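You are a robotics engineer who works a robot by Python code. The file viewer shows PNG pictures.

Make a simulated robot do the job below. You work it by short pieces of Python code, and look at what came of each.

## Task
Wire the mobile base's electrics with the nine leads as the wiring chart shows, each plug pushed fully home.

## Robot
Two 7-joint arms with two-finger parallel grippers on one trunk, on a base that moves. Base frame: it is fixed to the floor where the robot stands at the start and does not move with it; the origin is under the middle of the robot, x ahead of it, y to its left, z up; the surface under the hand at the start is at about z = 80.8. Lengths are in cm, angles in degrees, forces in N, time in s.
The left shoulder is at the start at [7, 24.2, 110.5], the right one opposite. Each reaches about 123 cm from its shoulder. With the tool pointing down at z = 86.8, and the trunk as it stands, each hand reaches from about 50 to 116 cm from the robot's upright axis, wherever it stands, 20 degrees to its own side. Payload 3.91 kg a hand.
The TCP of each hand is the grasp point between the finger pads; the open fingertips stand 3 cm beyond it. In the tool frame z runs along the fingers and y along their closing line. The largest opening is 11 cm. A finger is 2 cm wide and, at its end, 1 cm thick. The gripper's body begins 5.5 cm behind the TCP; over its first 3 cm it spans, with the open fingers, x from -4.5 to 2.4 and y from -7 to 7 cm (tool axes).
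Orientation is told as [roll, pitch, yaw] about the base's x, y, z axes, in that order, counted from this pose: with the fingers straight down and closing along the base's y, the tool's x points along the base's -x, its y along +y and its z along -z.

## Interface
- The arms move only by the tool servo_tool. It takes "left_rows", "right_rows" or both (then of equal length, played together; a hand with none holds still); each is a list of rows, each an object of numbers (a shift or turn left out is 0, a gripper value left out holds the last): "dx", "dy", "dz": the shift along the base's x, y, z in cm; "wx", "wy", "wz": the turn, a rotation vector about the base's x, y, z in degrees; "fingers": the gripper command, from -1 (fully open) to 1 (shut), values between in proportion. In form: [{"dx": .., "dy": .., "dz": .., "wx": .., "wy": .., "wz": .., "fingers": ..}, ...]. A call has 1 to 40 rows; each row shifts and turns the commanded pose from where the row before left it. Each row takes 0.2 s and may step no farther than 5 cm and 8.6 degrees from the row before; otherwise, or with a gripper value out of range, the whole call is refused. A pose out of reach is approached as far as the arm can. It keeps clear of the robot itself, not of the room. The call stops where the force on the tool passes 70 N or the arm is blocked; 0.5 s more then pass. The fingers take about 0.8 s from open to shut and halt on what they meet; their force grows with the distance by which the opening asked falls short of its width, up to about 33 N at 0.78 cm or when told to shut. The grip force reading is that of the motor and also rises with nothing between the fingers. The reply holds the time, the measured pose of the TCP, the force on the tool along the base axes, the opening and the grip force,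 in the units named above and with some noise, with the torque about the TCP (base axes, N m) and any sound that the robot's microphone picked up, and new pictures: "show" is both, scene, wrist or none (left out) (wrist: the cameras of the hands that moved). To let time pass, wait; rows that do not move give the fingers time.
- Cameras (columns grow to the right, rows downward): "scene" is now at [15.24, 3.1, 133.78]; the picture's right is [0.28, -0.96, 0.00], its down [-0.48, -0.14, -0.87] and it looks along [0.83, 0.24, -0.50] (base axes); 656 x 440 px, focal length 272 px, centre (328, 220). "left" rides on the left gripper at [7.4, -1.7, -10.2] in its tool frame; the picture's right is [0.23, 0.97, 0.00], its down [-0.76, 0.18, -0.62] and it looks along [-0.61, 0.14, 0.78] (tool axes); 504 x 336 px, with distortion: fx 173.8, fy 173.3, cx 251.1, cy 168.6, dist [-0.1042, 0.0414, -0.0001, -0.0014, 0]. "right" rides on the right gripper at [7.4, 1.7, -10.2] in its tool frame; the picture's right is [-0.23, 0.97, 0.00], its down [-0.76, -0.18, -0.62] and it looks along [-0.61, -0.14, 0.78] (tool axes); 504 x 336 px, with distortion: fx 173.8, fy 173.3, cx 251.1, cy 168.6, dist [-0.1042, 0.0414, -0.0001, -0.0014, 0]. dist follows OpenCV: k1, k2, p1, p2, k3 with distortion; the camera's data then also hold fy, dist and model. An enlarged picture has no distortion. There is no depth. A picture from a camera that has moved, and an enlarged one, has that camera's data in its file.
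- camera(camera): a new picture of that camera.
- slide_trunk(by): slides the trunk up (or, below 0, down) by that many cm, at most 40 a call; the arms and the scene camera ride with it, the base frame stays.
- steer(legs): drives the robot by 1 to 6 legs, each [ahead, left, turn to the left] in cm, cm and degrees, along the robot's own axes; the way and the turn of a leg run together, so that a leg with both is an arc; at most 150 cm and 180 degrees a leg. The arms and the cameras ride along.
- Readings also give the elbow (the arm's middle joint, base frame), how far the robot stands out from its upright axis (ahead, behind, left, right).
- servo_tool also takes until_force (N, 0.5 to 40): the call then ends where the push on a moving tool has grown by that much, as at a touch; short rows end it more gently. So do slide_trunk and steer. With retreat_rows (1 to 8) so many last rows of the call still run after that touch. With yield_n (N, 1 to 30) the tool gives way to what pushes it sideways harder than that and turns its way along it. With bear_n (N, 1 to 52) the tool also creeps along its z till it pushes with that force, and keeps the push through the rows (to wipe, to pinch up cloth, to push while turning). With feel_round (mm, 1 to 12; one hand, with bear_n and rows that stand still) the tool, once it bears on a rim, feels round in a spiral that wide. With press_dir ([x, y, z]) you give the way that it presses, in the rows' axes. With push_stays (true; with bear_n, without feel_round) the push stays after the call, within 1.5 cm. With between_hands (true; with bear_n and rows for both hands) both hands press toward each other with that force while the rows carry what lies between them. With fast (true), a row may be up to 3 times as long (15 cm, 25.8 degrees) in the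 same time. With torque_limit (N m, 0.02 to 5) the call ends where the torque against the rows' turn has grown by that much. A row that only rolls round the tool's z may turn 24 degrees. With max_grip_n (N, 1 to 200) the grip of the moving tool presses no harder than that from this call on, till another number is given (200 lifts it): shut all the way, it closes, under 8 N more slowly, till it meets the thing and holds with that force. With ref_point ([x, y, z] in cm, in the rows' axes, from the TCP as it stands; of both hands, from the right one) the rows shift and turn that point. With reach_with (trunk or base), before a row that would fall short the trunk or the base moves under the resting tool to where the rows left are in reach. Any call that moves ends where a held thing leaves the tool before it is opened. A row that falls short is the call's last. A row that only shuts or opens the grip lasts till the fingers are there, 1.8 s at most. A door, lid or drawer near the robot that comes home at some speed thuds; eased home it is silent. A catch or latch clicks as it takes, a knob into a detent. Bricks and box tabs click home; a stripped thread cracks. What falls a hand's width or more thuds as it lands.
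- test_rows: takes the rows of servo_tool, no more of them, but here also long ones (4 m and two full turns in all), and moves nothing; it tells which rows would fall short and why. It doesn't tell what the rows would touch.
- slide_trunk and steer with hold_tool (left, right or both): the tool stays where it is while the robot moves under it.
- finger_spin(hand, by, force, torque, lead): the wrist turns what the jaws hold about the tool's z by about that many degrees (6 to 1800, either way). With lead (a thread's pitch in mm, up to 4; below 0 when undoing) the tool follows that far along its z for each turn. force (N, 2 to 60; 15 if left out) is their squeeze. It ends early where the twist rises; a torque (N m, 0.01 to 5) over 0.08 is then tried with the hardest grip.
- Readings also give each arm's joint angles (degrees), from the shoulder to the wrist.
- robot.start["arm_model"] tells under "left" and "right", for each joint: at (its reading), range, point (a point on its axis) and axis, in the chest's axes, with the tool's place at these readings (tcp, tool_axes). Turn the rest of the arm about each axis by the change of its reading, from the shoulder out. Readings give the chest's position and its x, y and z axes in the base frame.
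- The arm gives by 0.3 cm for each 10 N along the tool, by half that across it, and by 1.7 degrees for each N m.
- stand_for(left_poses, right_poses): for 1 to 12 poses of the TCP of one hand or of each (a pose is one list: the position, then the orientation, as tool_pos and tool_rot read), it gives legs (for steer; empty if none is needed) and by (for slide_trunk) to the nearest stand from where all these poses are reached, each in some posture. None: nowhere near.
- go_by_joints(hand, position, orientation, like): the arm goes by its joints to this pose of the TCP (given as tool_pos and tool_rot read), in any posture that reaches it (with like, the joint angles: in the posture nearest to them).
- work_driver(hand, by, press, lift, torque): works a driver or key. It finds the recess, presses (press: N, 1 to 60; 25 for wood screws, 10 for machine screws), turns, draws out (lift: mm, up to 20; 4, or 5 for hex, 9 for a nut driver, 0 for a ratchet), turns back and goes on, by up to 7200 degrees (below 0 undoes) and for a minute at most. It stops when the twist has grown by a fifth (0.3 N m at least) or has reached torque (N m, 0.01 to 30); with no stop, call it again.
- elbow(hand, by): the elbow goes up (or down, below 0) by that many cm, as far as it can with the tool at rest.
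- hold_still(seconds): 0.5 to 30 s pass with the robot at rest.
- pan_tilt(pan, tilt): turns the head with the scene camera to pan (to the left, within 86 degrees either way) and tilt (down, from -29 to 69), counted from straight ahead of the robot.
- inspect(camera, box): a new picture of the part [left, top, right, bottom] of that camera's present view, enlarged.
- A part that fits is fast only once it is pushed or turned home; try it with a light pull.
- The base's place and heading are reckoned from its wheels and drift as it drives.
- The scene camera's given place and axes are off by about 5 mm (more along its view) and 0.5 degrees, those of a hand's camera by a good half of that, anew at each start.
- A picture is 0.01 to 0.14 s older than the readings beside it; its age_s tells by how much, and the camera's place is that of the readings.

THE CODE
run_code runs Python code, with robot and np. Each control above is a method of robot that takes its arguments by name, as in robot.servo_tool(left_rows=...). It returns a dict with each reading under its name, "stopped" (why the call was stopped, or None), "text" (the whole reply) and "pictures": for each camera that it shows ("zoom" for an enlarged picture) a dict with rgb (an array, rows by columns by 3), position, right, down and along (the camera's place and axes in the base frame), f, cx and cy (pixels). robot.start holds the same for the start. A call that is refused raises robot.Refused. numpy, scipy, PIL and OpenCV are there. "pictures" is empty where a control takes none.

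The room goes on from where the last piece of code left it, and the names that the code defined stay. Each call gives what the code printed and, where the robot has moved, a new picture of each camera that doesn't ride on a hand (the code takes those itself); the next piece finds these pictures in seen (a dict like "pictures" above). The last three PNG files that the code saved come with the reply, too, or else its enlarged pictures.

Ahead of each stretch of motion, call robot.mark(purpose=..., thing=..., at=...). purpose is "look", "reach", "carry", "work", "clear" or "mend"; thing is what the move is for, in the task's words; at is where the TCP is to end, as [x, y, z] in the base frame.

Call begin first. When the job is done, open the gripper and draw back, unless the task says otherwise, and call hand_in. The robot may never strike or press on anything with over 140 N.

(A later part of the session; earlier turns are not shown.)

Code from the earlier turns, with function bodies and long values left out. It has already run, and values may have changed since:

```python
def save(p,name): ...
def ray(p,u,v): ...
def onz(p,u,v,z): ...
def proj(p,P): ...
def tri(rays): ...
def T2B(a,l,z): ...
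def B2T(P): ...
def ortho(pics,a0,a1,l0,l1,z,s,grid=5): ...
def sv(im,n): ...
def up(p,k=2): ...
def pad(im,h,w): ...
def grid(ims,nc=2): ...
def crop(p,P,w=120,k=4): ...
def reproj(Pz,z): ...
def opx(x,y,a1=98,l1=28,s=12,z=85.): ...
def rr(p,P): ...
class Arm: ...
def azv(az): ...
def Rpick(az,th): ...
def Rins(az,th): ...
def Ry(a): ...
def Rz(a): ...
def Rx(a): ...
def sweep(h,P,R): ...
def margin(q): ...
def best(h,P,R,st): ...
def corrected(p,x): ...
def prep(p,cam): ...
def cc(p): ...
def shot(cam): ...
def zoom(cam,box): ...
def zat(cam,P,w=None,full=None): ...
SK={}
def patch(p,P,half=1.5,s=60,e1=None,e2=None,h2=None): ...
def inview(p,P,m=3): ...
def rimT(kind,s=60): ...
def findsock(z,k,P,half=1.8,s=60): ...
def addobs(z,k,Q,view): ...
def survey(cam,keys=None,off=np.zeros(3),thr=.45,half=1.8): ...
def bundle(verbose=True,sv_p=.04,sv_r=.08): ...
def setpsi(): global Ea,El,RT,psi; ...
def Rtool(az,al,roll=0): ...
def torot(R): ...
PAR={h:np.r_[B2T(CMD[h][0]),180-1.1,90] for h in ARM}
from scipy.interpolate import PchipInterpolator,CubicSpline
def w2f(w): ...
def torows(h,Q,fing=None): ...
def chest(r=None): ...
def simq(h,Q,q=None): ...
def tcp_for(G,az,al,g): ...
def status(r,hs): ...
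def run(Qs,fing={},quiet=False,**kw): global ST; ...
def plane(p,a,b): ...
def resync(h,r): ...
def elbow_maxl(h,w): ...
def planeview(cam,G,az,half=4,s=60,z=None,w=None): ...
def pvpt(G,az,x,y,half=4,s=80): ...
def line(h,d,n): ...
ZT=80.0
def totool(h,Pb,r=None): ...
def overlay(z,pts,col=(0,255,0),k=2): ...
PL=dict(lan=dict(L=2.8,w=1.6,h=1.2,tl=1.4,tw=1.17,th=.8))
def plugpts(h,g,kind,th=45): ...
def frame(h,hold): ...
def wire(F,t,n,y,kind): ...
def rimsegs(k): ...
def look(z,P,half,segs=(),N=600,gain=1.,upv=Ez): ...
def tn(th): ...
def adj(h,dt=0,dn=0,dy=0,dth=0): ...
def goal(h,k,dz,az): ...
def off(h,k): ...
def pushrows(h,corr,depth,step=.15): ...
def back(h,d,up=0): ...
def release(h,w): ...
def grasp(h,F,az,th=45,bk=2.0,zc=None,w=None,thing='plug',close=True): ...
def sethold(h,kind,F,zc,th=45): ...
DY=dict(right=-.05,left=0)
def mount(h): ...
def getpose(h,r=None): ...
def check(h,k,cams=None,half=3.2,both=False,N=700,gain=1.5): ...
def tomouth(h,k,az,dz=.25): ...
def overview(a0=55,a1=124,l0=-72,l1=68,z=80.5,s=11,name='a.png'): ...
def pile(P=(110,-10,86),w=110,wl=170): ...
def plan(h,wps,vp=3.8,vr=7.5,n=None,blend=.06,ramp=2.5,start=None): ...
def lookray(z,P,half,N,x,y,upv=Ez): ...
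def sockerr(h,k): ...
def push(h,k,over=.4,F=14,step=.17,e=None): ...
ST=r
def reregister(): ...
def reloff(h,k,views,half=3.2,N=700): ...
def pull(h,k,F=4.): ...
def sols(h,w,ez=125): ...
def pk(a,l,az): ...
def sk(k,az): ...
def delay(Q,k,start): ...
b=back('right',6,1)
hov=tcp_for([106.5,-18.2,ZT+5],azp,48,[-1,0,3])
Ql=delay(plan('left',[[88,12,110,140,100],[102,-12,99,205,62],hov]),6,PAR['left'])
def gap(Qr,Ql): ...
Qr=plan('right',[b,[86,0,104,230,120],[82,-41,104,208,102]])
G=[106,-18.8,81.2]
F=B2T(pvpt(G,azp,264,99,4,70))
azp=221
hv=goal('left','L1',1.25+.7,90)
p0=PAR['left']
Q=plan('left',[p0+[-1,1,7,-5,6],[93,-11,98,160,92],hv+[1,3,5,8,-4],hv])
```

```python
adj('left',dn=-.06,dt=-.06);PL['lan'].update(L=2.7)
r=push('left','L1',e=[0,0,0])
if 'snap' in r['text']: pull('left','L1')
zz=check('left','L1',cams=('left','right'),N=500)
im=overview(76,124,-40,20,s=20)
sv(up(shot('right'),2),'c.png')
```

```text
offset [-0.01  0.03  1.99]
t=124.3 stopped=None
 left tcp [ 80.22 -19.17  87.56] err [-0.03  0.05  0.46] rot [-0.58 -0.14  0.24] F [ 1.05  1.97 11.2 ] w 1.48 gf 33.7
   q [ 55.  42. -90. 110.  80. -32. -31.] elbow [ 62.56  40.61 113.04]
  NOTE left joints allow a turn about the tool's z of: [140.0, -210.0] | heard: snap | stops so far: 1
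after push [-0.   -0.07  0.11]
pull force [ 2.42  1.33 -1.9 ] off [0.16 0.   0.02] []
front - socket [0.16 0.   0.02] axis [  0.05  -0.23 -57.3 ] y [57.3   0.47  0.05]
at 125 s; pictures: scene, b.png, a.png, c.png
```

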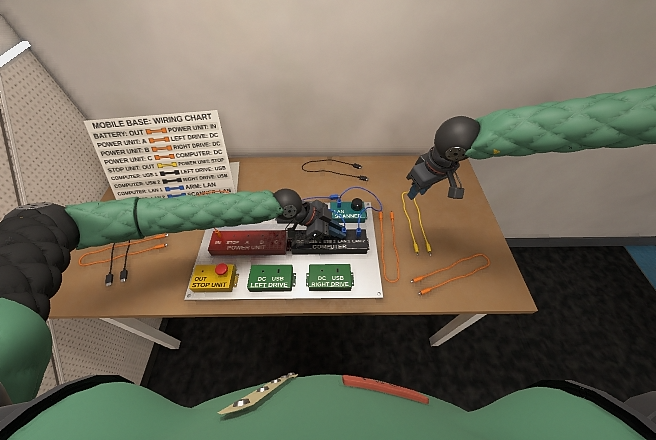

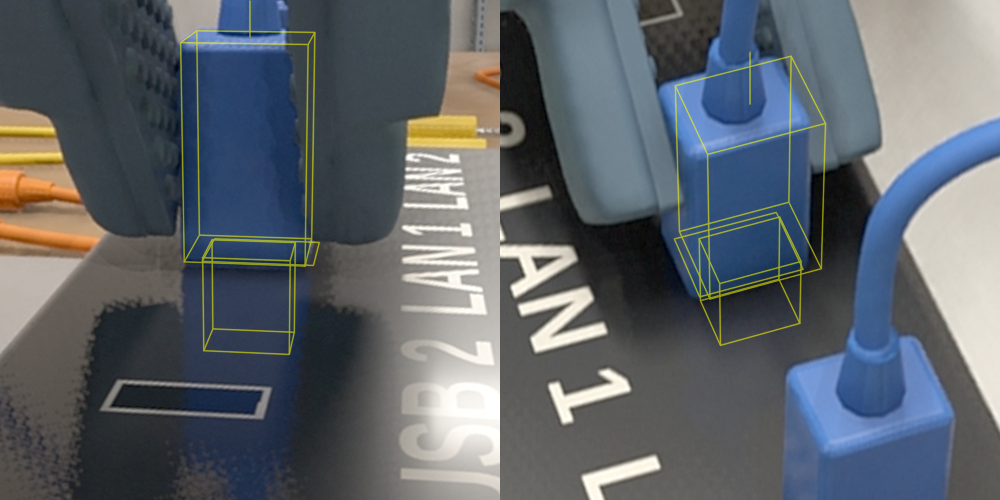

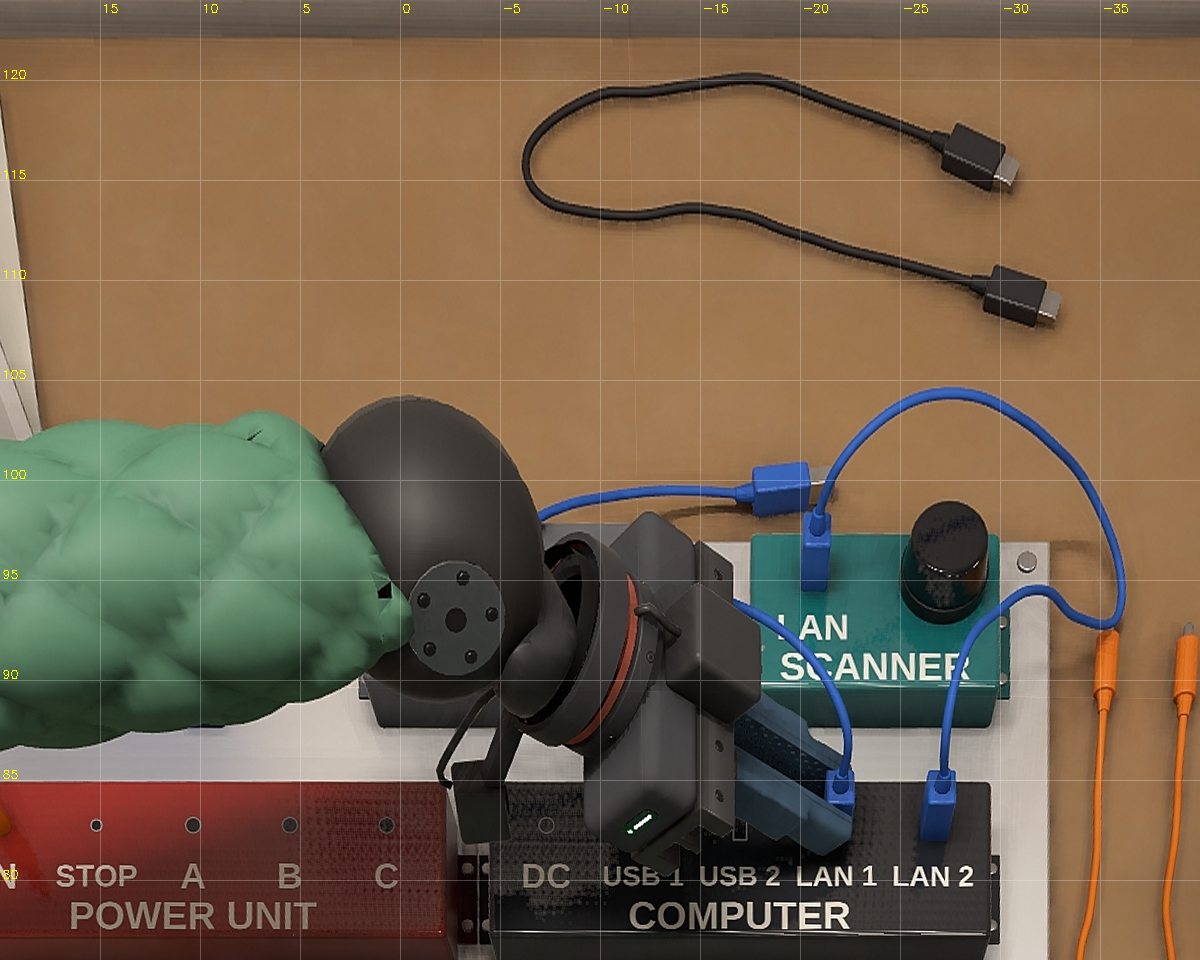

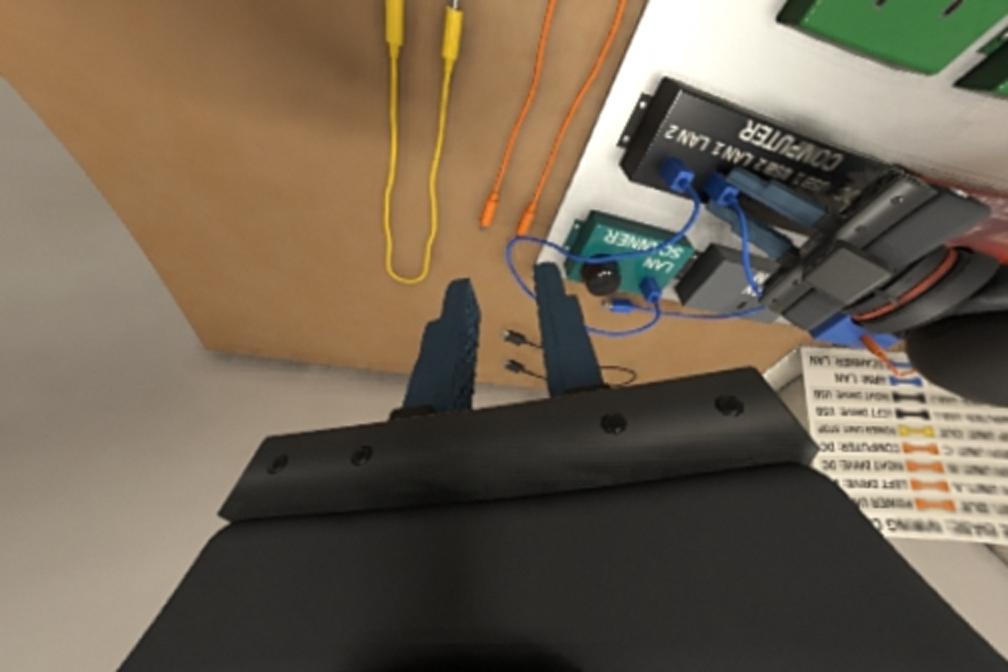

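```python
P=T2B(99.4,-19.3,80.8)
zs=[zat('scene',P),zat('right',P)]
sv(grid([look(z,P,4,N=700,gain=1.3) for z in zs]),'b.png');Ph=P
sv(up(shot('left'),2),'a.png')
```

```text
at 125 s; pictures: b.png, a.png
```

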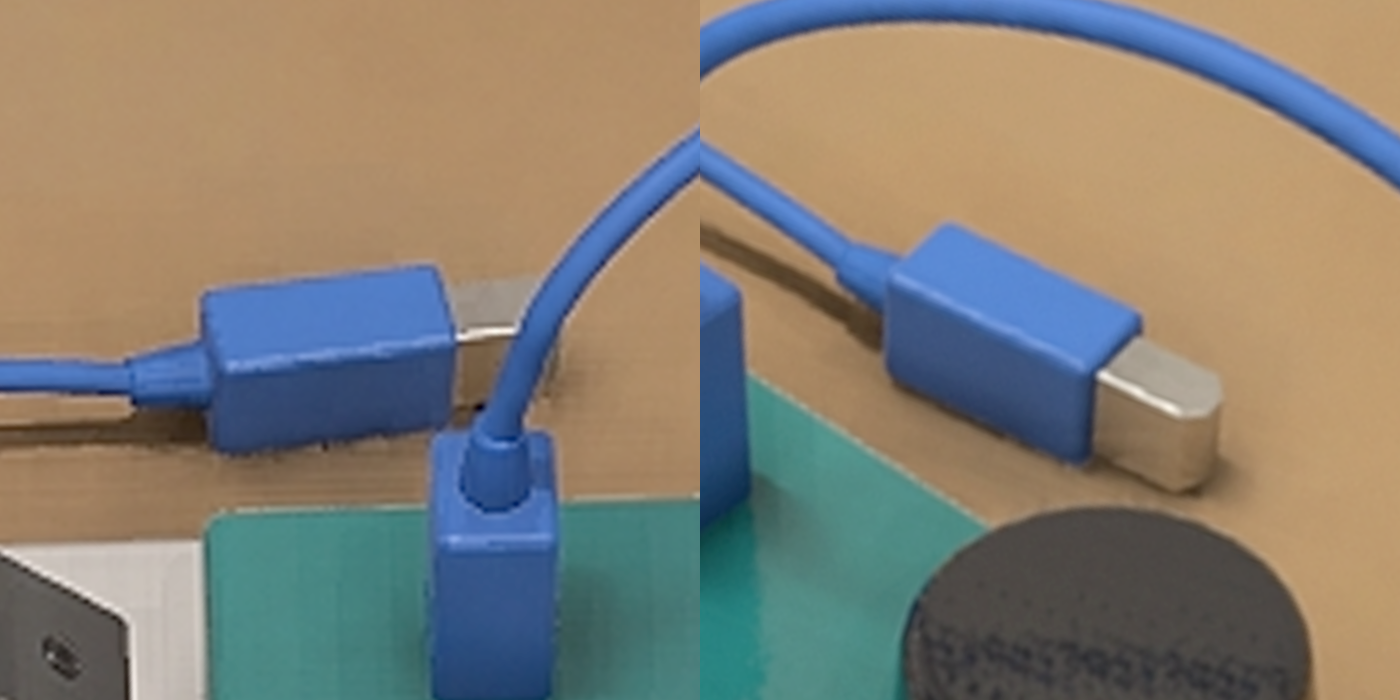

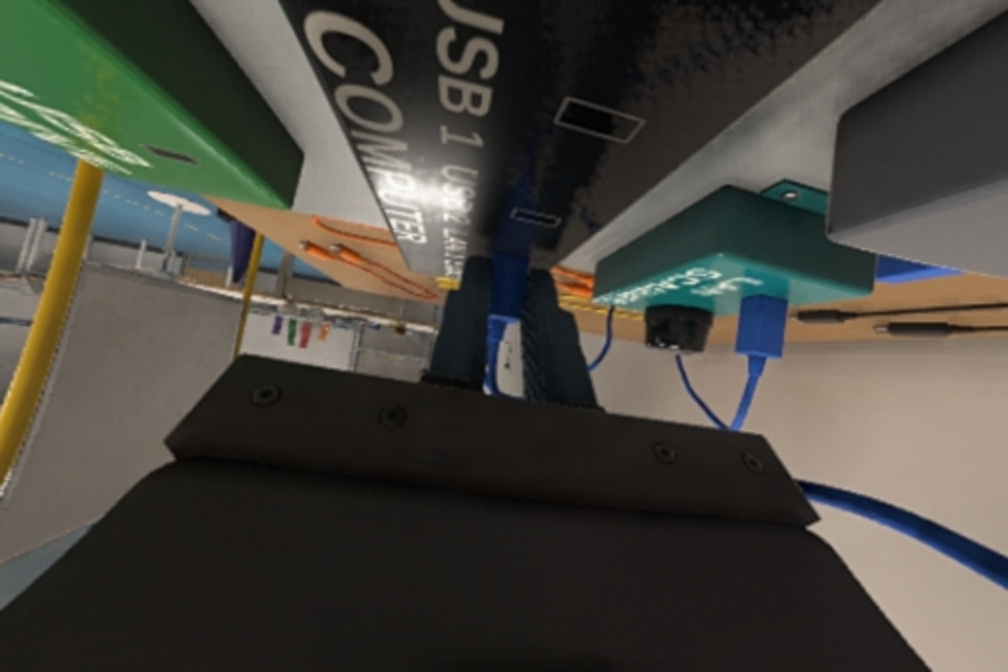

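```python
b=back('left',5,3)
robot.mark(purpose='clear',thing='blue plug in COMPUTER: LAN 1',at=T2B(*b[:3]).tolist())
release('left',2.7);b=back('left',5,3)
azp=273;hov=tcp_for([99.6,-18.2,ZT+6],azp,52,[-1,0,3])
Q=plan('left',[b,[83,-12,104,130,115],[100,-14,102,240,66],hov],vr=8.2)
print(len(Q),gap(PAR['right'][None],Q).min(),robot.test_rows(left_rows=torows('left',Q))['text'])
np.set_printoptions(precision=0);print(simq('left',Q)[[10,20,-1]]);np.set_printoptions(precision=2)
robot.mark(purpose='reach',thing='second blue lead, second plug',at=T2B(*hov[:3]).tolist())
r=run(dict(left=Q))
G=[99.6,-19,81.5]
sv(grid([planeview('left',G,azp,4,70),planeview('right',G,azp,4,70)]),'b.png')
sv(grid([up(shot('left'),1.5),up(zat('scene',T2B(95,-10,86),w=110),1.15)]),'a.png')
```

```text
30 25.0 every row is in reach
[[ 68.  41. -84. 120.  59. -77.  45.   0.  67.  40. 122.]
 [ 65.  29. -72.  92.  82. -93.  97.   0.  72.  30. 118.]
 [ 47.  29. -62.  86.  79. -61. 136.   0.  64.  30. 106.]]
t=133.2 stopped=None
 left tcp [ 99.42 -17.22  88.8 ] err [-0.13 -0.08 -0.18] rot [ 0.48  0.11 -0.08] F [ 0.07 -0.44  0.3 ] w 2.70 gf 0.0
   q [ 46.  29. -61.  88.  77. -63. 137.] elbow [ 63.09  30.97 104.93]
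  NOTE left joints allow a turn about the tool's z of: [310.0, -40.0] | stops so far: 1
at 133 s; pictures: scene, b.png, a.png
```

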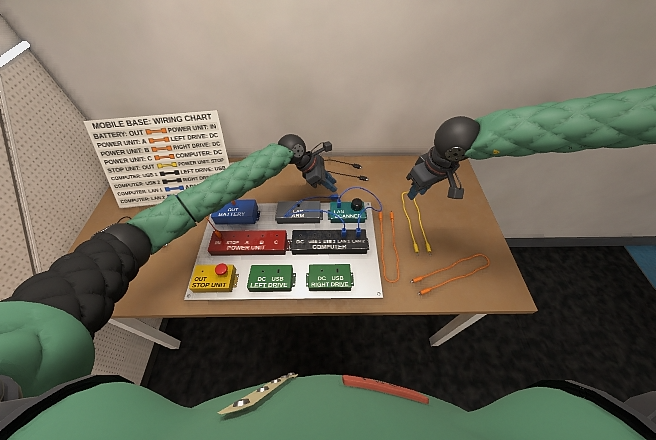

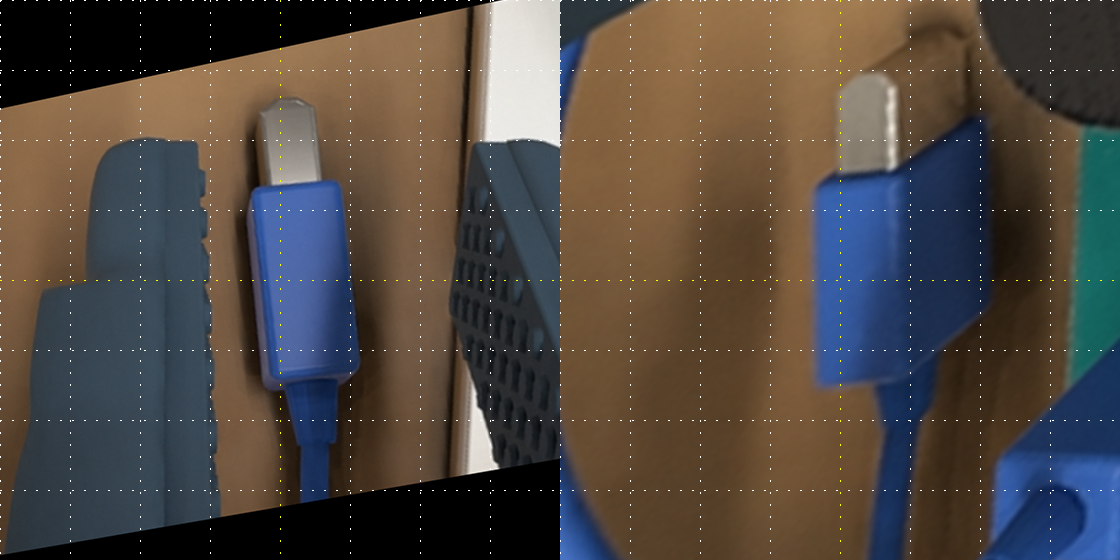

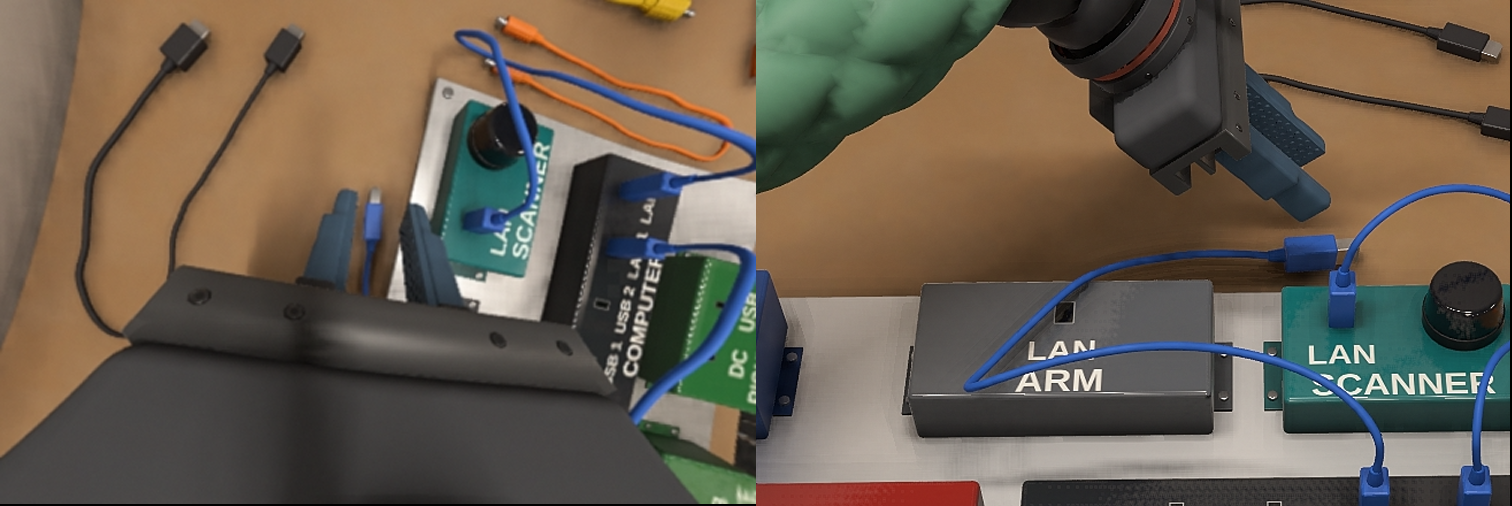

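```python
resync('left',ST)
F=B2T(pvpt(G,azp,297,184,4,70));azp=277.5;print(F)
g=tcp_for([*(F[:2]-2*azv(azp)[:2]),ZT],azp,52,[-1,0,3]);ins=tcp_for(B2T(SK['ARM']),180,137,[.85,0,3.95])
np.set_printoptions(precision=0);print(simq('left',plan('left',[g,g+[0,0,8,0,0],ins+[0,0,6,0,0],ins]))[[2,4,10,16,-1]]);np.set_printoptions(precision=2)
PL['lanS']=dict(PL['lan'],w=1.2,h=1.5,tw=.8,th=1.1)
r=grasp('left',F,azp,th=52,w=2.4,thing='second blue lead, second plug')
sethold('left','lanS',F,80.8,52)
zz=check('left',None,cams=('left','scene','right'),both=True,N=540)
```

```text
[ 99.43 -20.38  81.5 ]
[[  44.   28.  -61.   86.   75.  -59.  138.    0.   62.   30.  104.]
 [  46.   29.  -61.   89.   75.  -64.  141.    0.   64.   31.  105.]
 [  58.   30.  -74.   92.   69.  -85.  122.    0.   69.   30.  113.]
 [  65.   34.  -89.  105.   46.  -88.  105.    0.   70.   33.  118.]
 [  64.   41. -102.  113.    9.  -71.   97.    0.   66.   39.  118.]]
t=136.7 stopped=stopped in row 7 (left hand): the force on the tool changed by as much as was asked; the commanded pose now lies on the row's line, as far along as the tool got
 left tcp [ 99.12 -17.41  82.97] err [ 0.12 -0.01  0.24] rot [-0.36  0.29 -0.01] F [0.35 0.1  0.1 ] w 2.40 gf 0.1
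   q [ 42.  28. -60.  86.  73. -58. 138.] elbow [ 61.2   29.85 102.15]
  NOTE left joints allow a turn about the tool's z of: [310.0, -60.0] | stops so far: 1 | stopped in row 7 (left hand): the force on the tool changed by as much as was asked; the commanded pose now lies on the row's line, as far along as the tool got
corner [ 99.24 -18.47  80.  ]
t=137.3 stopped=None
 left tcp [ 99.06 -17.6   82.98] err [-0.05 -0.2   0.01] rot [-0.06 -0.1  -0.  ] F [ 0.55 -0.91  1.  ] w 1.17 gf 32.7
   q [ 42.  28. -60.  86.  73. -58. 138.] elbow [ 61.29  29.76 102.19]
  NOTE left joints allow a turn about the tool's z of: [310.0, -60.0] | stops so far: 1
hold [0.84 0.02 3.45]
at 137 s; pictures: scene, b.png
```

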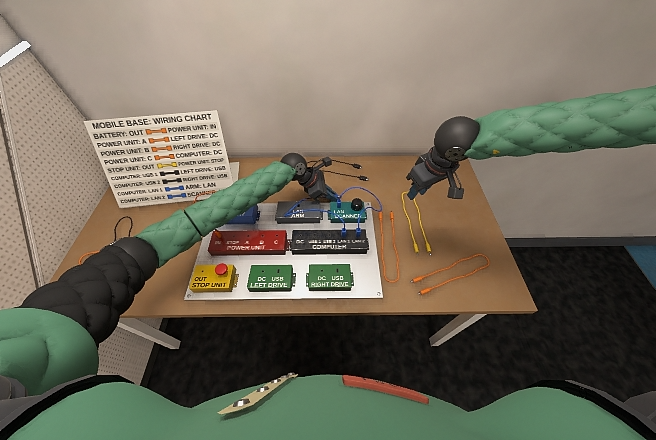

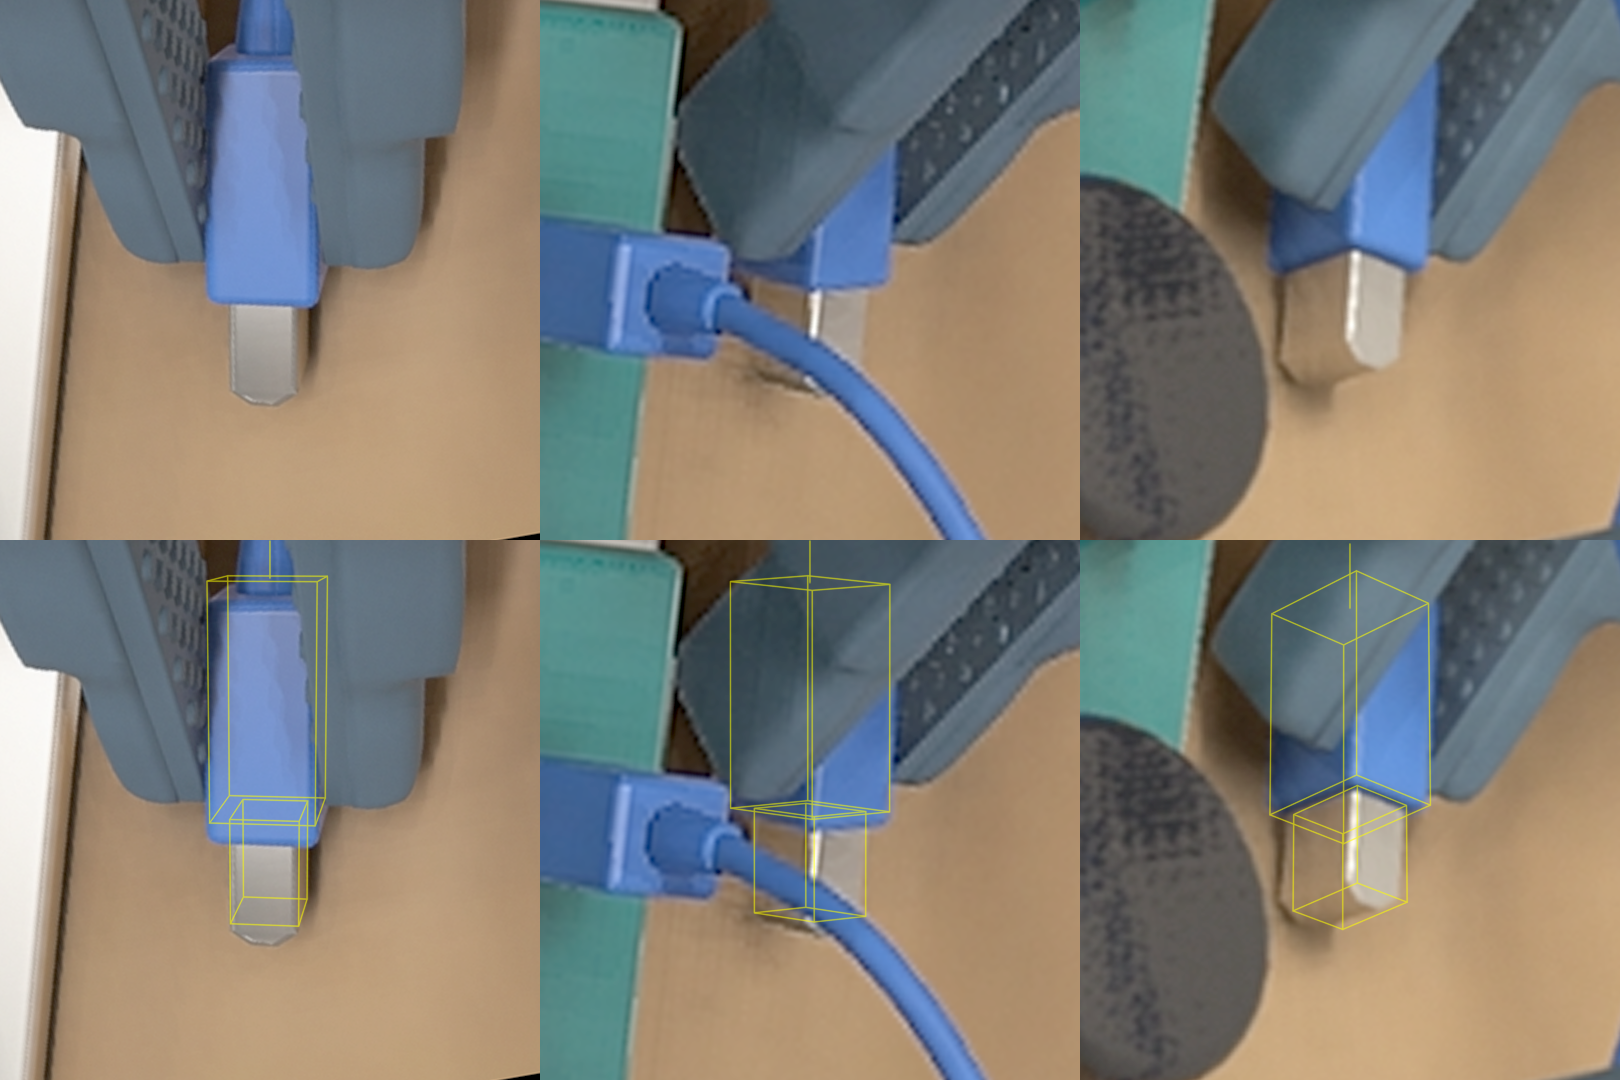

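```python
adj('left',dt=.2,dth=-5);resync('left',ST)
hv=goal('left','ARM',1.25+.9,180);p0=PAR['left']
Q=plan('left',[p0+[1,2,8,-3,6],[101,-6,101,225,100],hv+[2,0,6,8,-6],hv])
print(len(Q),robot.test_rows(left_rows=torows('left',Q))['text'])
robot.mark(purpose='carry',thing='blue lead to ARM: LAN',at=T2B(*hv[:3]).tolist())
r=run(dict(left=Q))
zz=check('left','ARM',cams=('left','scene','right'),both=True,N=540)
sv(grid([up(shot('left'),1.5),up(shot('right'),1.5)]),'a.png')
```

```text
22 every row is in reach
t=142.0 stopped=None
 left tcp [90.45 -6.14 89.9 ] err [-0.07  0.36  0.14] rot [ 0.02  0.07 -0.08] F [ 0.16  0.16 -0.3 ] w 1.17 gf 32.5
   q [  64.   42. -100.  116.   10.  -74.   95.] elbow [ 64.75  40.22 118.18]
  NOTE left joints allow a turn about the tool's z of: [300.0, -160.0] | stops so far: 1
front - socket [-0.08  0.36  2.29] axis [ -0.07   0.02 -57.3 ] y [ 0.08 57.3   0.02]
at 142 s; pictures: scene, b.png, a.png
```

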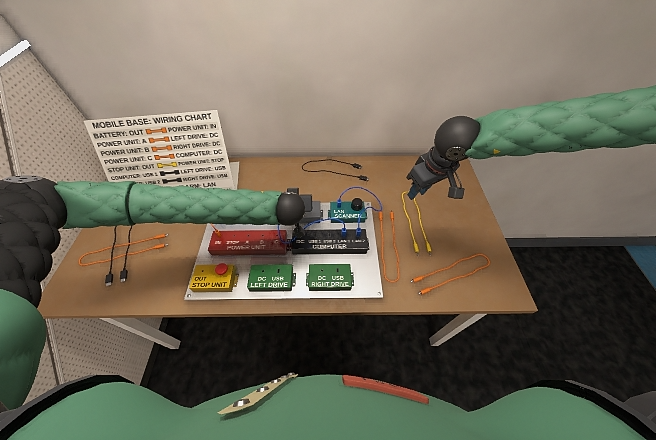

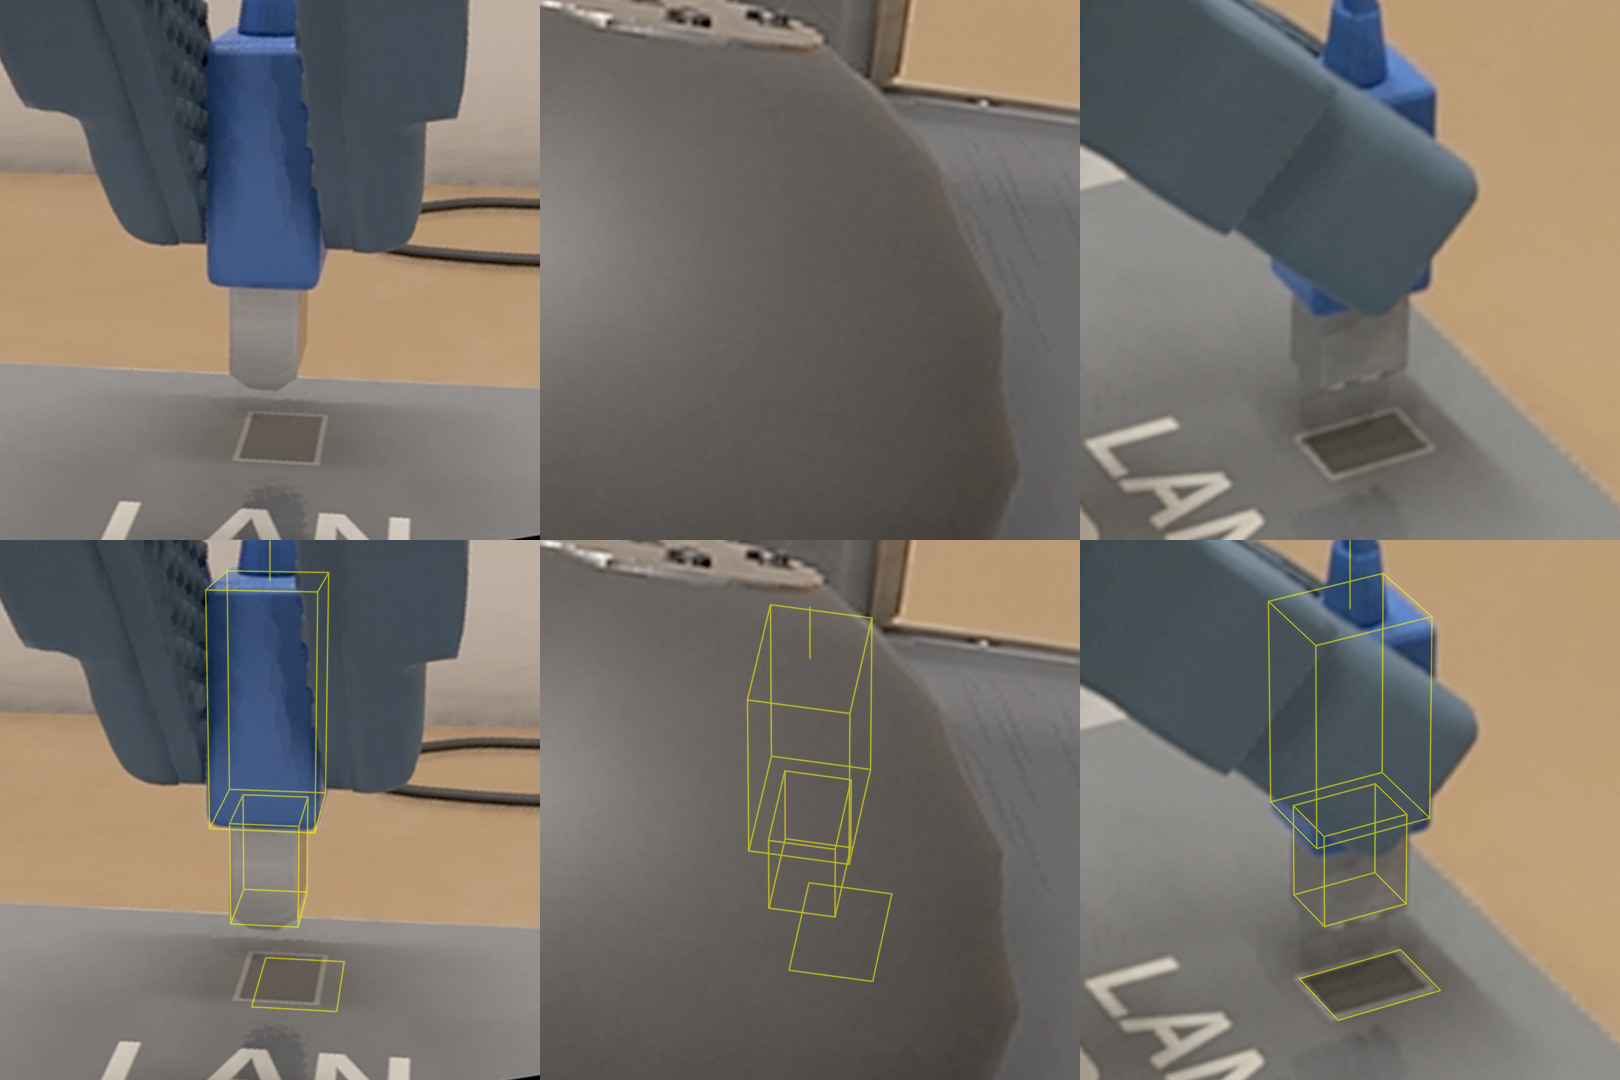

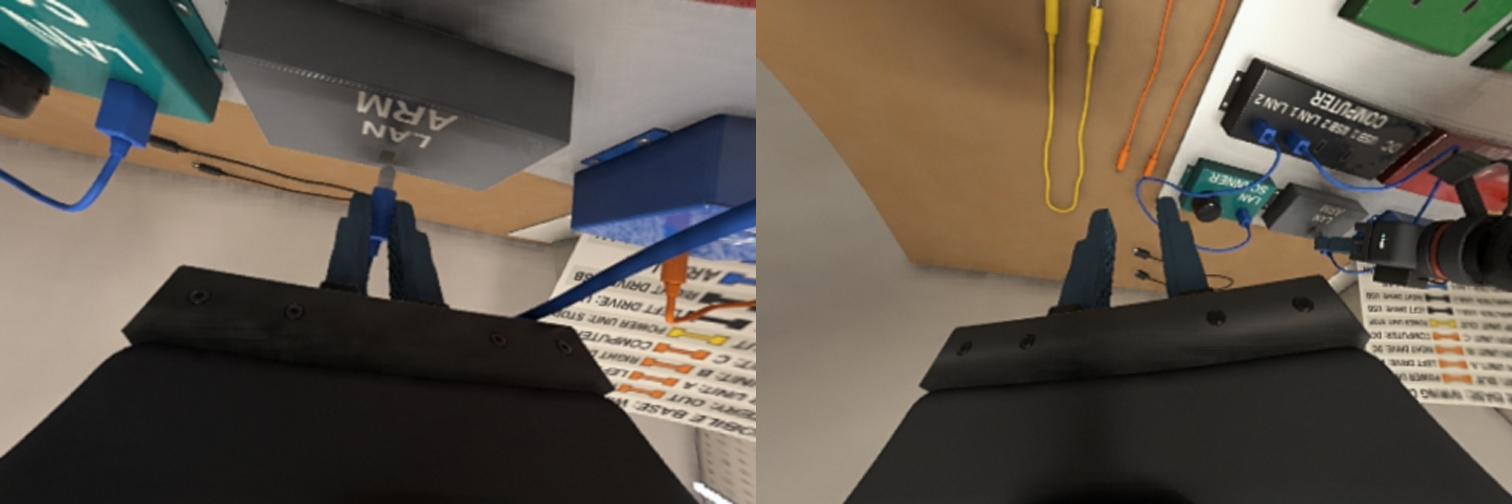

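```python
o=reloff('left','ARM',[(zz[0],268,280.5),(zz[2],1349.5,1364.5)],N=540);print(o)
r=push('left','ARM',e=np.r_[off('left','ARM')[:2]-o,0.08])
if 'snap' in r['text']: pull('left','ARM',F=5)
zz=check('left','ARM',cams=('left','right'),N=500)
sv(grid([up(zat('right',T2B(84,-6,90),w=170),1.6),up(zat('scene',T2B(86,-8,88),w=110),1.2)]),'a.png')
```

```text
[-0.13  0.14]
offset [-0.13  0.14  2.21]
t=145.2 stopped=None
 left tcp [90.56 -6.51 87.67] err [-0.09  0.13  0.52] rot [ 0.13 -0.29  0.11] F [-0.68  3.79  9.9 ] w 1.17 gf 33.5
   q [  62.   41. -100.  114.    8.  -73.   96.] elbow [ 64.97  39.81 116.31]
  NOTE left joints allow a turn about the tool's z of: [310.0, -160.0] | heard: snap | stops so far: 1
after push [0.06 0.01 0.07]
pull force [-0.15 -0.48 -5.8 ] off [0.18 0.01 0.01] []
front - socket [0.18 0.01 0.01] axis [ -0.28   0.01 -57.3 ] y [ 0.05 57.3   0.01]
at 146 s; pictures: scene, b.png, a.png
```

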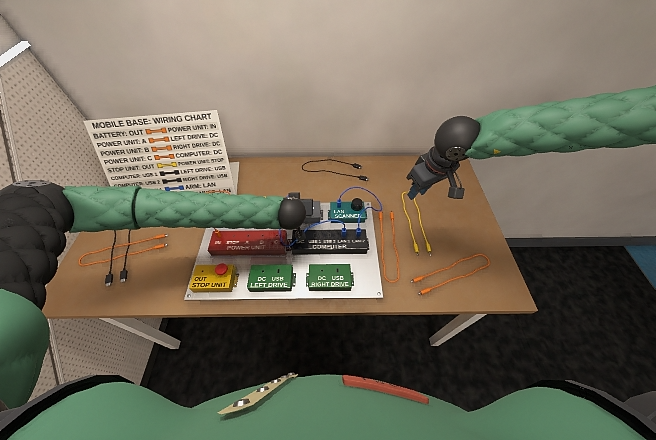

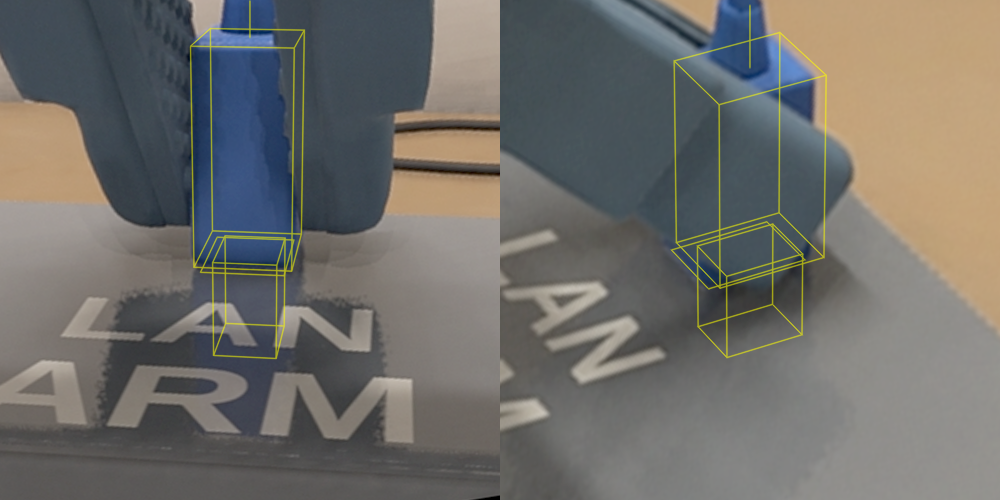

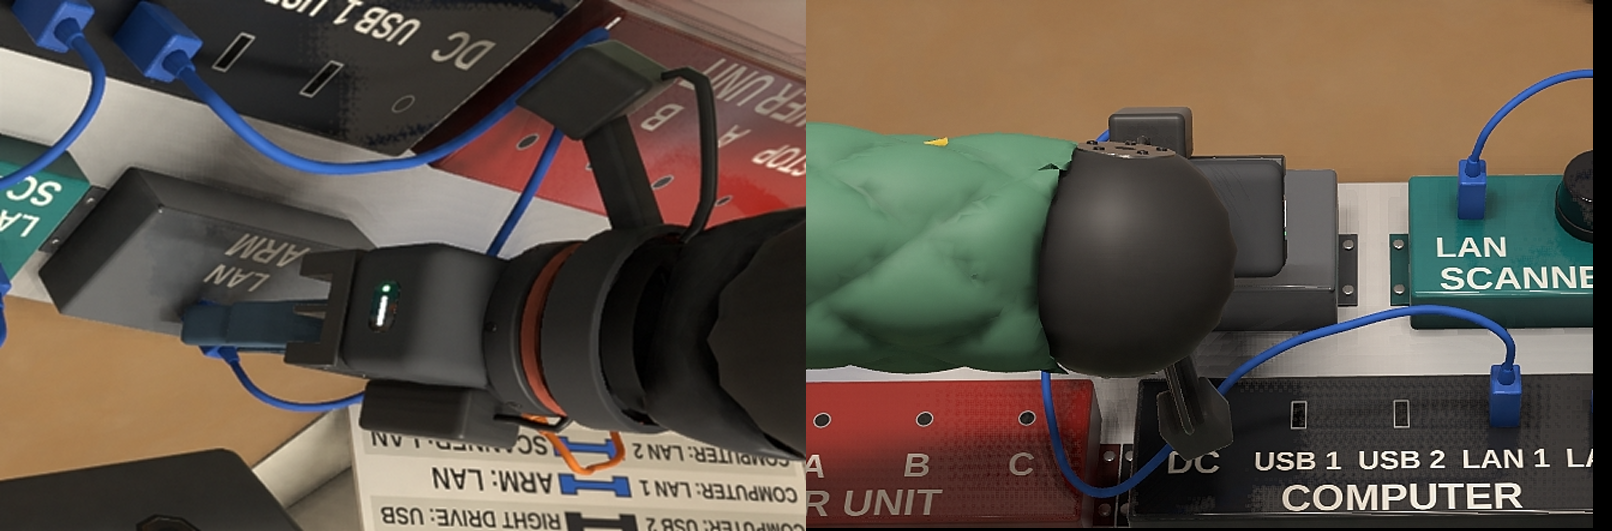

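```python
b=back('left',5,1.5)
robot.mark(purpose='clear',thing='blue plug in ARM: LAN',at=T2B(*b[:3]).tolist())
release('left',2.6);b=back('left',5,1.5)
Q=plan('left',[b,[88,2,105,195,95]])
r=run(dict(left=Q))
zr=zat('right',T2B(82,-8,88),w=170);zs=zat('scene',T2B(84,-8,88),w=110);zl=shot('left')
sv(grid([up(zr,1.6),up(zs,1.2),up(zl,1.6)]),'a.png')
```

```text
t=149.3 stopped=None
 left tcp [ 88.08   2.27 105.1 ] err [0.08 0.27 0.1 ] rot [-0.05 -0.38 -0.  ] F [0.  0.  0.3] w 2.58 gf 0.0
   q [ 75.  50. -87. 117.  72. -86.  83.] elbow [ 63.53  46.58 127.73]
  NOTE left joints allow a turn about the tool's z of: [260.0, -90.0] | stops so far: 1
at 149 s; pictures: scene, a.png
```

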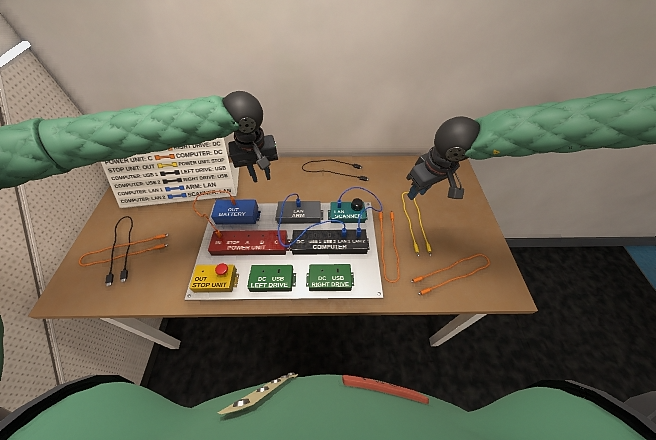

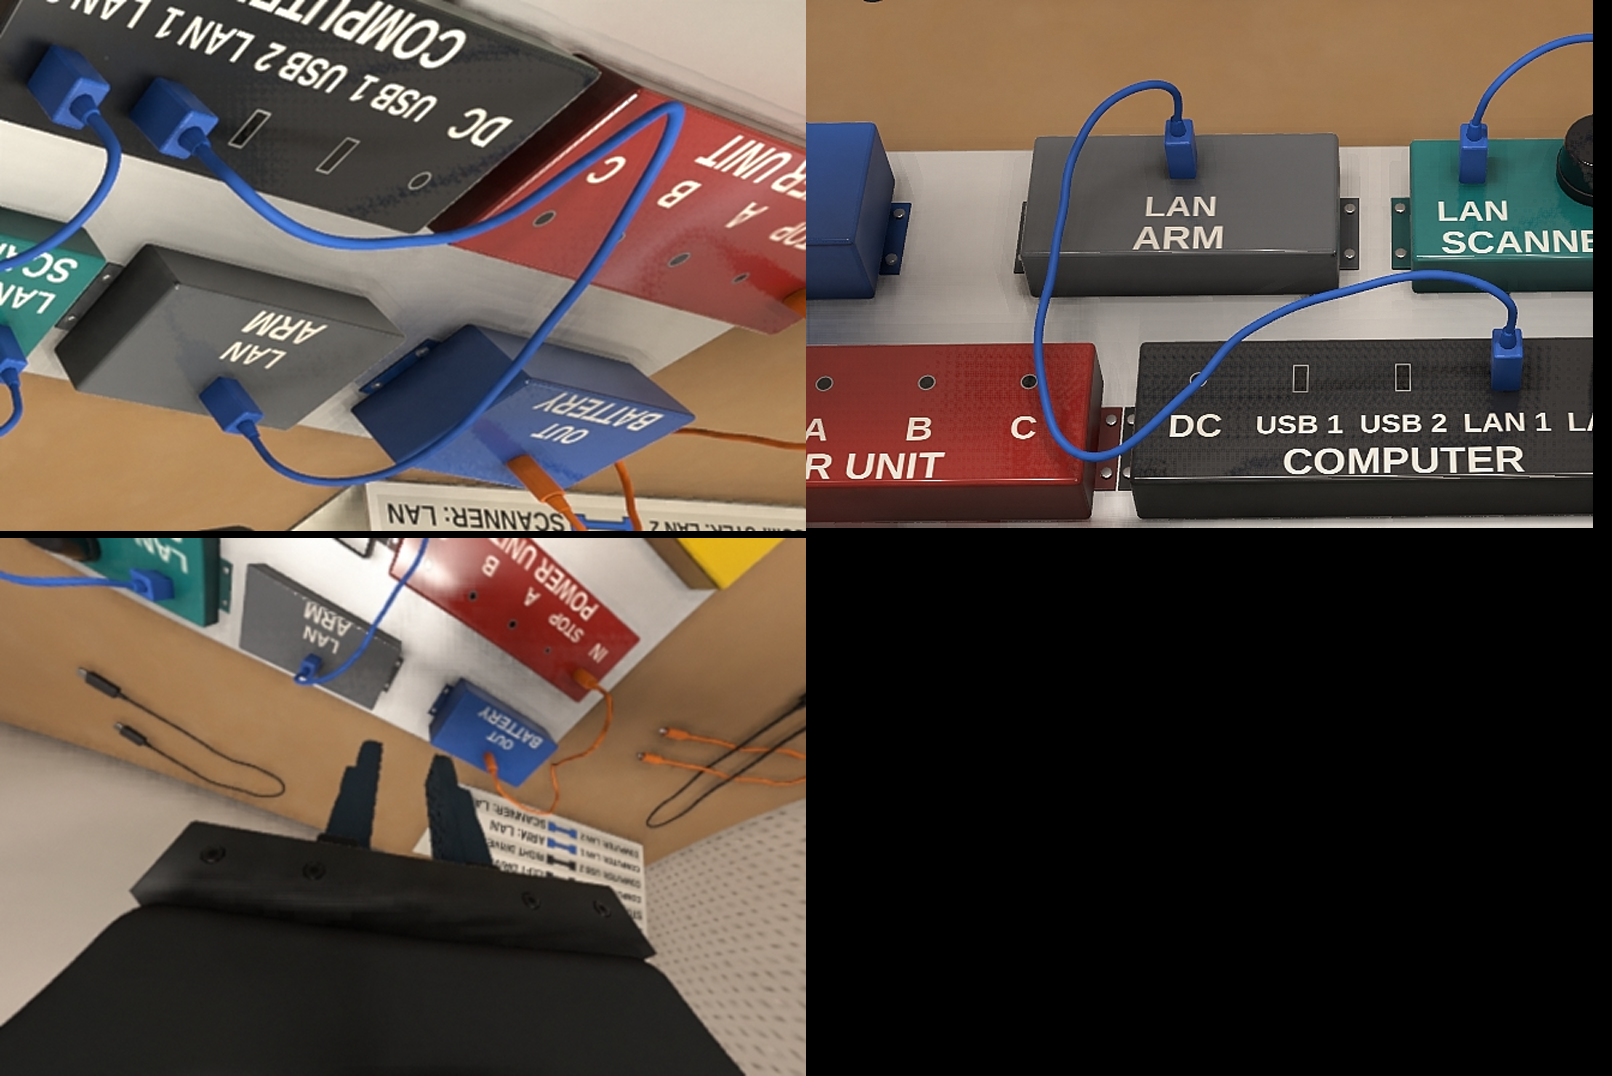

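```python
def curve3d(z1,pts1,z2,pts2):
    p2=np.array(pts2,float);s=np.r_[0,np.cumsum(np.linalg.norm(np.diff(p2,axis=0),axis=1))];u=np.linspace(0,s[-1],300);c2=CubicSpline(s,p2)(u)
    p1=np.array(pts1,float);s1=np.r_[0,np.cumsum(np.linalg.norm(np.diff(p1,axis=0),axis=1))];c1=CubicSpline(s1,p1)(np.linspace(0,s1[-1],40))
    r1=[ray(z1,*p) for p in c1];r2=[ray(z2,*p) for p in c2];b=r2[0][0]-r1[0][0]
    D1=np.array([r[1] for r in r1]);D2=np.array([r[1] for r in r2]);n=np.cross(D1[:,None],D2[None]);C=np.abs(n@b)/np.linalg.norm(n,axis=2)
    A=C.copy();back_=np.zeros(C.shape,int);A[0,8:]=1e9
    for i in range(1,len(A)):
        for j in range(300):
            lo=max(0,j-30);pen=A[i-1,lo:j+1]+.0006*(np.arange(j-lo,-1,-1)-7.5)**2;k=pen.argmin();A[i,j]=C[i,j]+pen[k];back_[i,j]=lo+k
    j=290+A[-1,290:].argmin();out=[]
    for i in range(len(A)-1,-1,-1): out.append(B2T(tri([r1[i],r2[j]])[0]));j=back_[i,j]
    return np.array(out[::-1])
ps=[(1508,325),(1500,295),(1440,274),(1350,290),(1260,325),(1200,378),(1150,430),(1090,456),(1052,425),(1039,350),(1052,270),(1068,170),(1105,103),(1155,84),(1180,115)]
pr=[(207,155),(250,198),(310,232),(380,243),(480,225),(570,178),(640,122),(678,103),(668,150),(625,228),(560,325),(470,425),(390,474),(320,477),(258,443)]
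Cv=curve3d(zs,[((x-806)/1.2,y/1.2) for x,y in ps],zr,[(x/1.6,y/1.6) for x,y in pr]);print(Cv[::2].round(1))
```

```text
[[ 80.2 -21.6  88.4]
 [ 80.4 -20.5  91.3]
 [ 80.4 -18.3  92. ]
 [ 80.2 -16.2  91.8]
 [ 80.  -14.2  91.2]
 [ 79.7 -12.2  90.5]
 [ 78.8 -10.3  89.9]
 [ 77.5  -8.8  89.3]
 [ 76.3  -7.4  88.3]
 [ 75.3  -5.7  87.3]
 [ 75.   -3.6  86.5]
 [ 76.6  -1.9  86.7]
 [ 78.6  -1.3  87.5]
 [ 80.5  -1.4  88.6]
 [ 82.3  -1.8  89.7]
 [ 84.2  -2.1  90.6]
 [ 86.4  -2.4  91.4]
 [ 88.5  -3.   92. ]
 [ 91.   -4.4  91.7]
 [ 91.3  -6.5  91.4]]
at 149 s; pictures: none, as the robot has not moved
```

```python
resync('left',ST)
azp=254;hov=tcp_for([109.4,-30.2,ZT+5],azp,45,[-1,0,3])
Q=plan('left',[[104,-20,101,235,62],hov])
print(len(Q),gap(PAR['right'][None],Q).min(),robot.test_rows(left_rows=torows('left',Q))['text'])
np.set_printoptions(precision=0);print(simq('left',Q)[[5,-1]]);np.set_printoptions(precision=2)
robot.mark(purpose='reach',thing='black lead at the back, first plug',at=T2B(*hov[:3]).tolist())
r=run(dict(left=Q),fing=dict(left=3.))
G=[109.2,-30.8,80.85]
sv(grid([planeview('left',G,azp,4,70),planeview('scene',G,azp,4,70)]),'b.png')
```

```text
15 29.0 every row is in reach
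[[ 72.  32. -81.  91.  90. -86.  97.   0.  73.  32. 123.]
 [ 59.  10. -70.  51. 103. -67. 100.   0.  74.  13. 111.]]
t=152.8 stopped=None
 left tcp [109.58 -28.96  87.74] err [-0.21 -0.12 -0.09] rot [-0.11  0.11 -0.01] F [-0.78 -0.48 -0.1 ] w 2.99 gf 0.0
   q [ 59.  11. -70.  54. 102. -66. 102.] elbow [ 73.16  14.33 111.05]
  NOTE left joints allow a turn about the tool's z of: [270.0, -70.0] | stops so far: 1
at 153 s; pictures: scene, b.png
```

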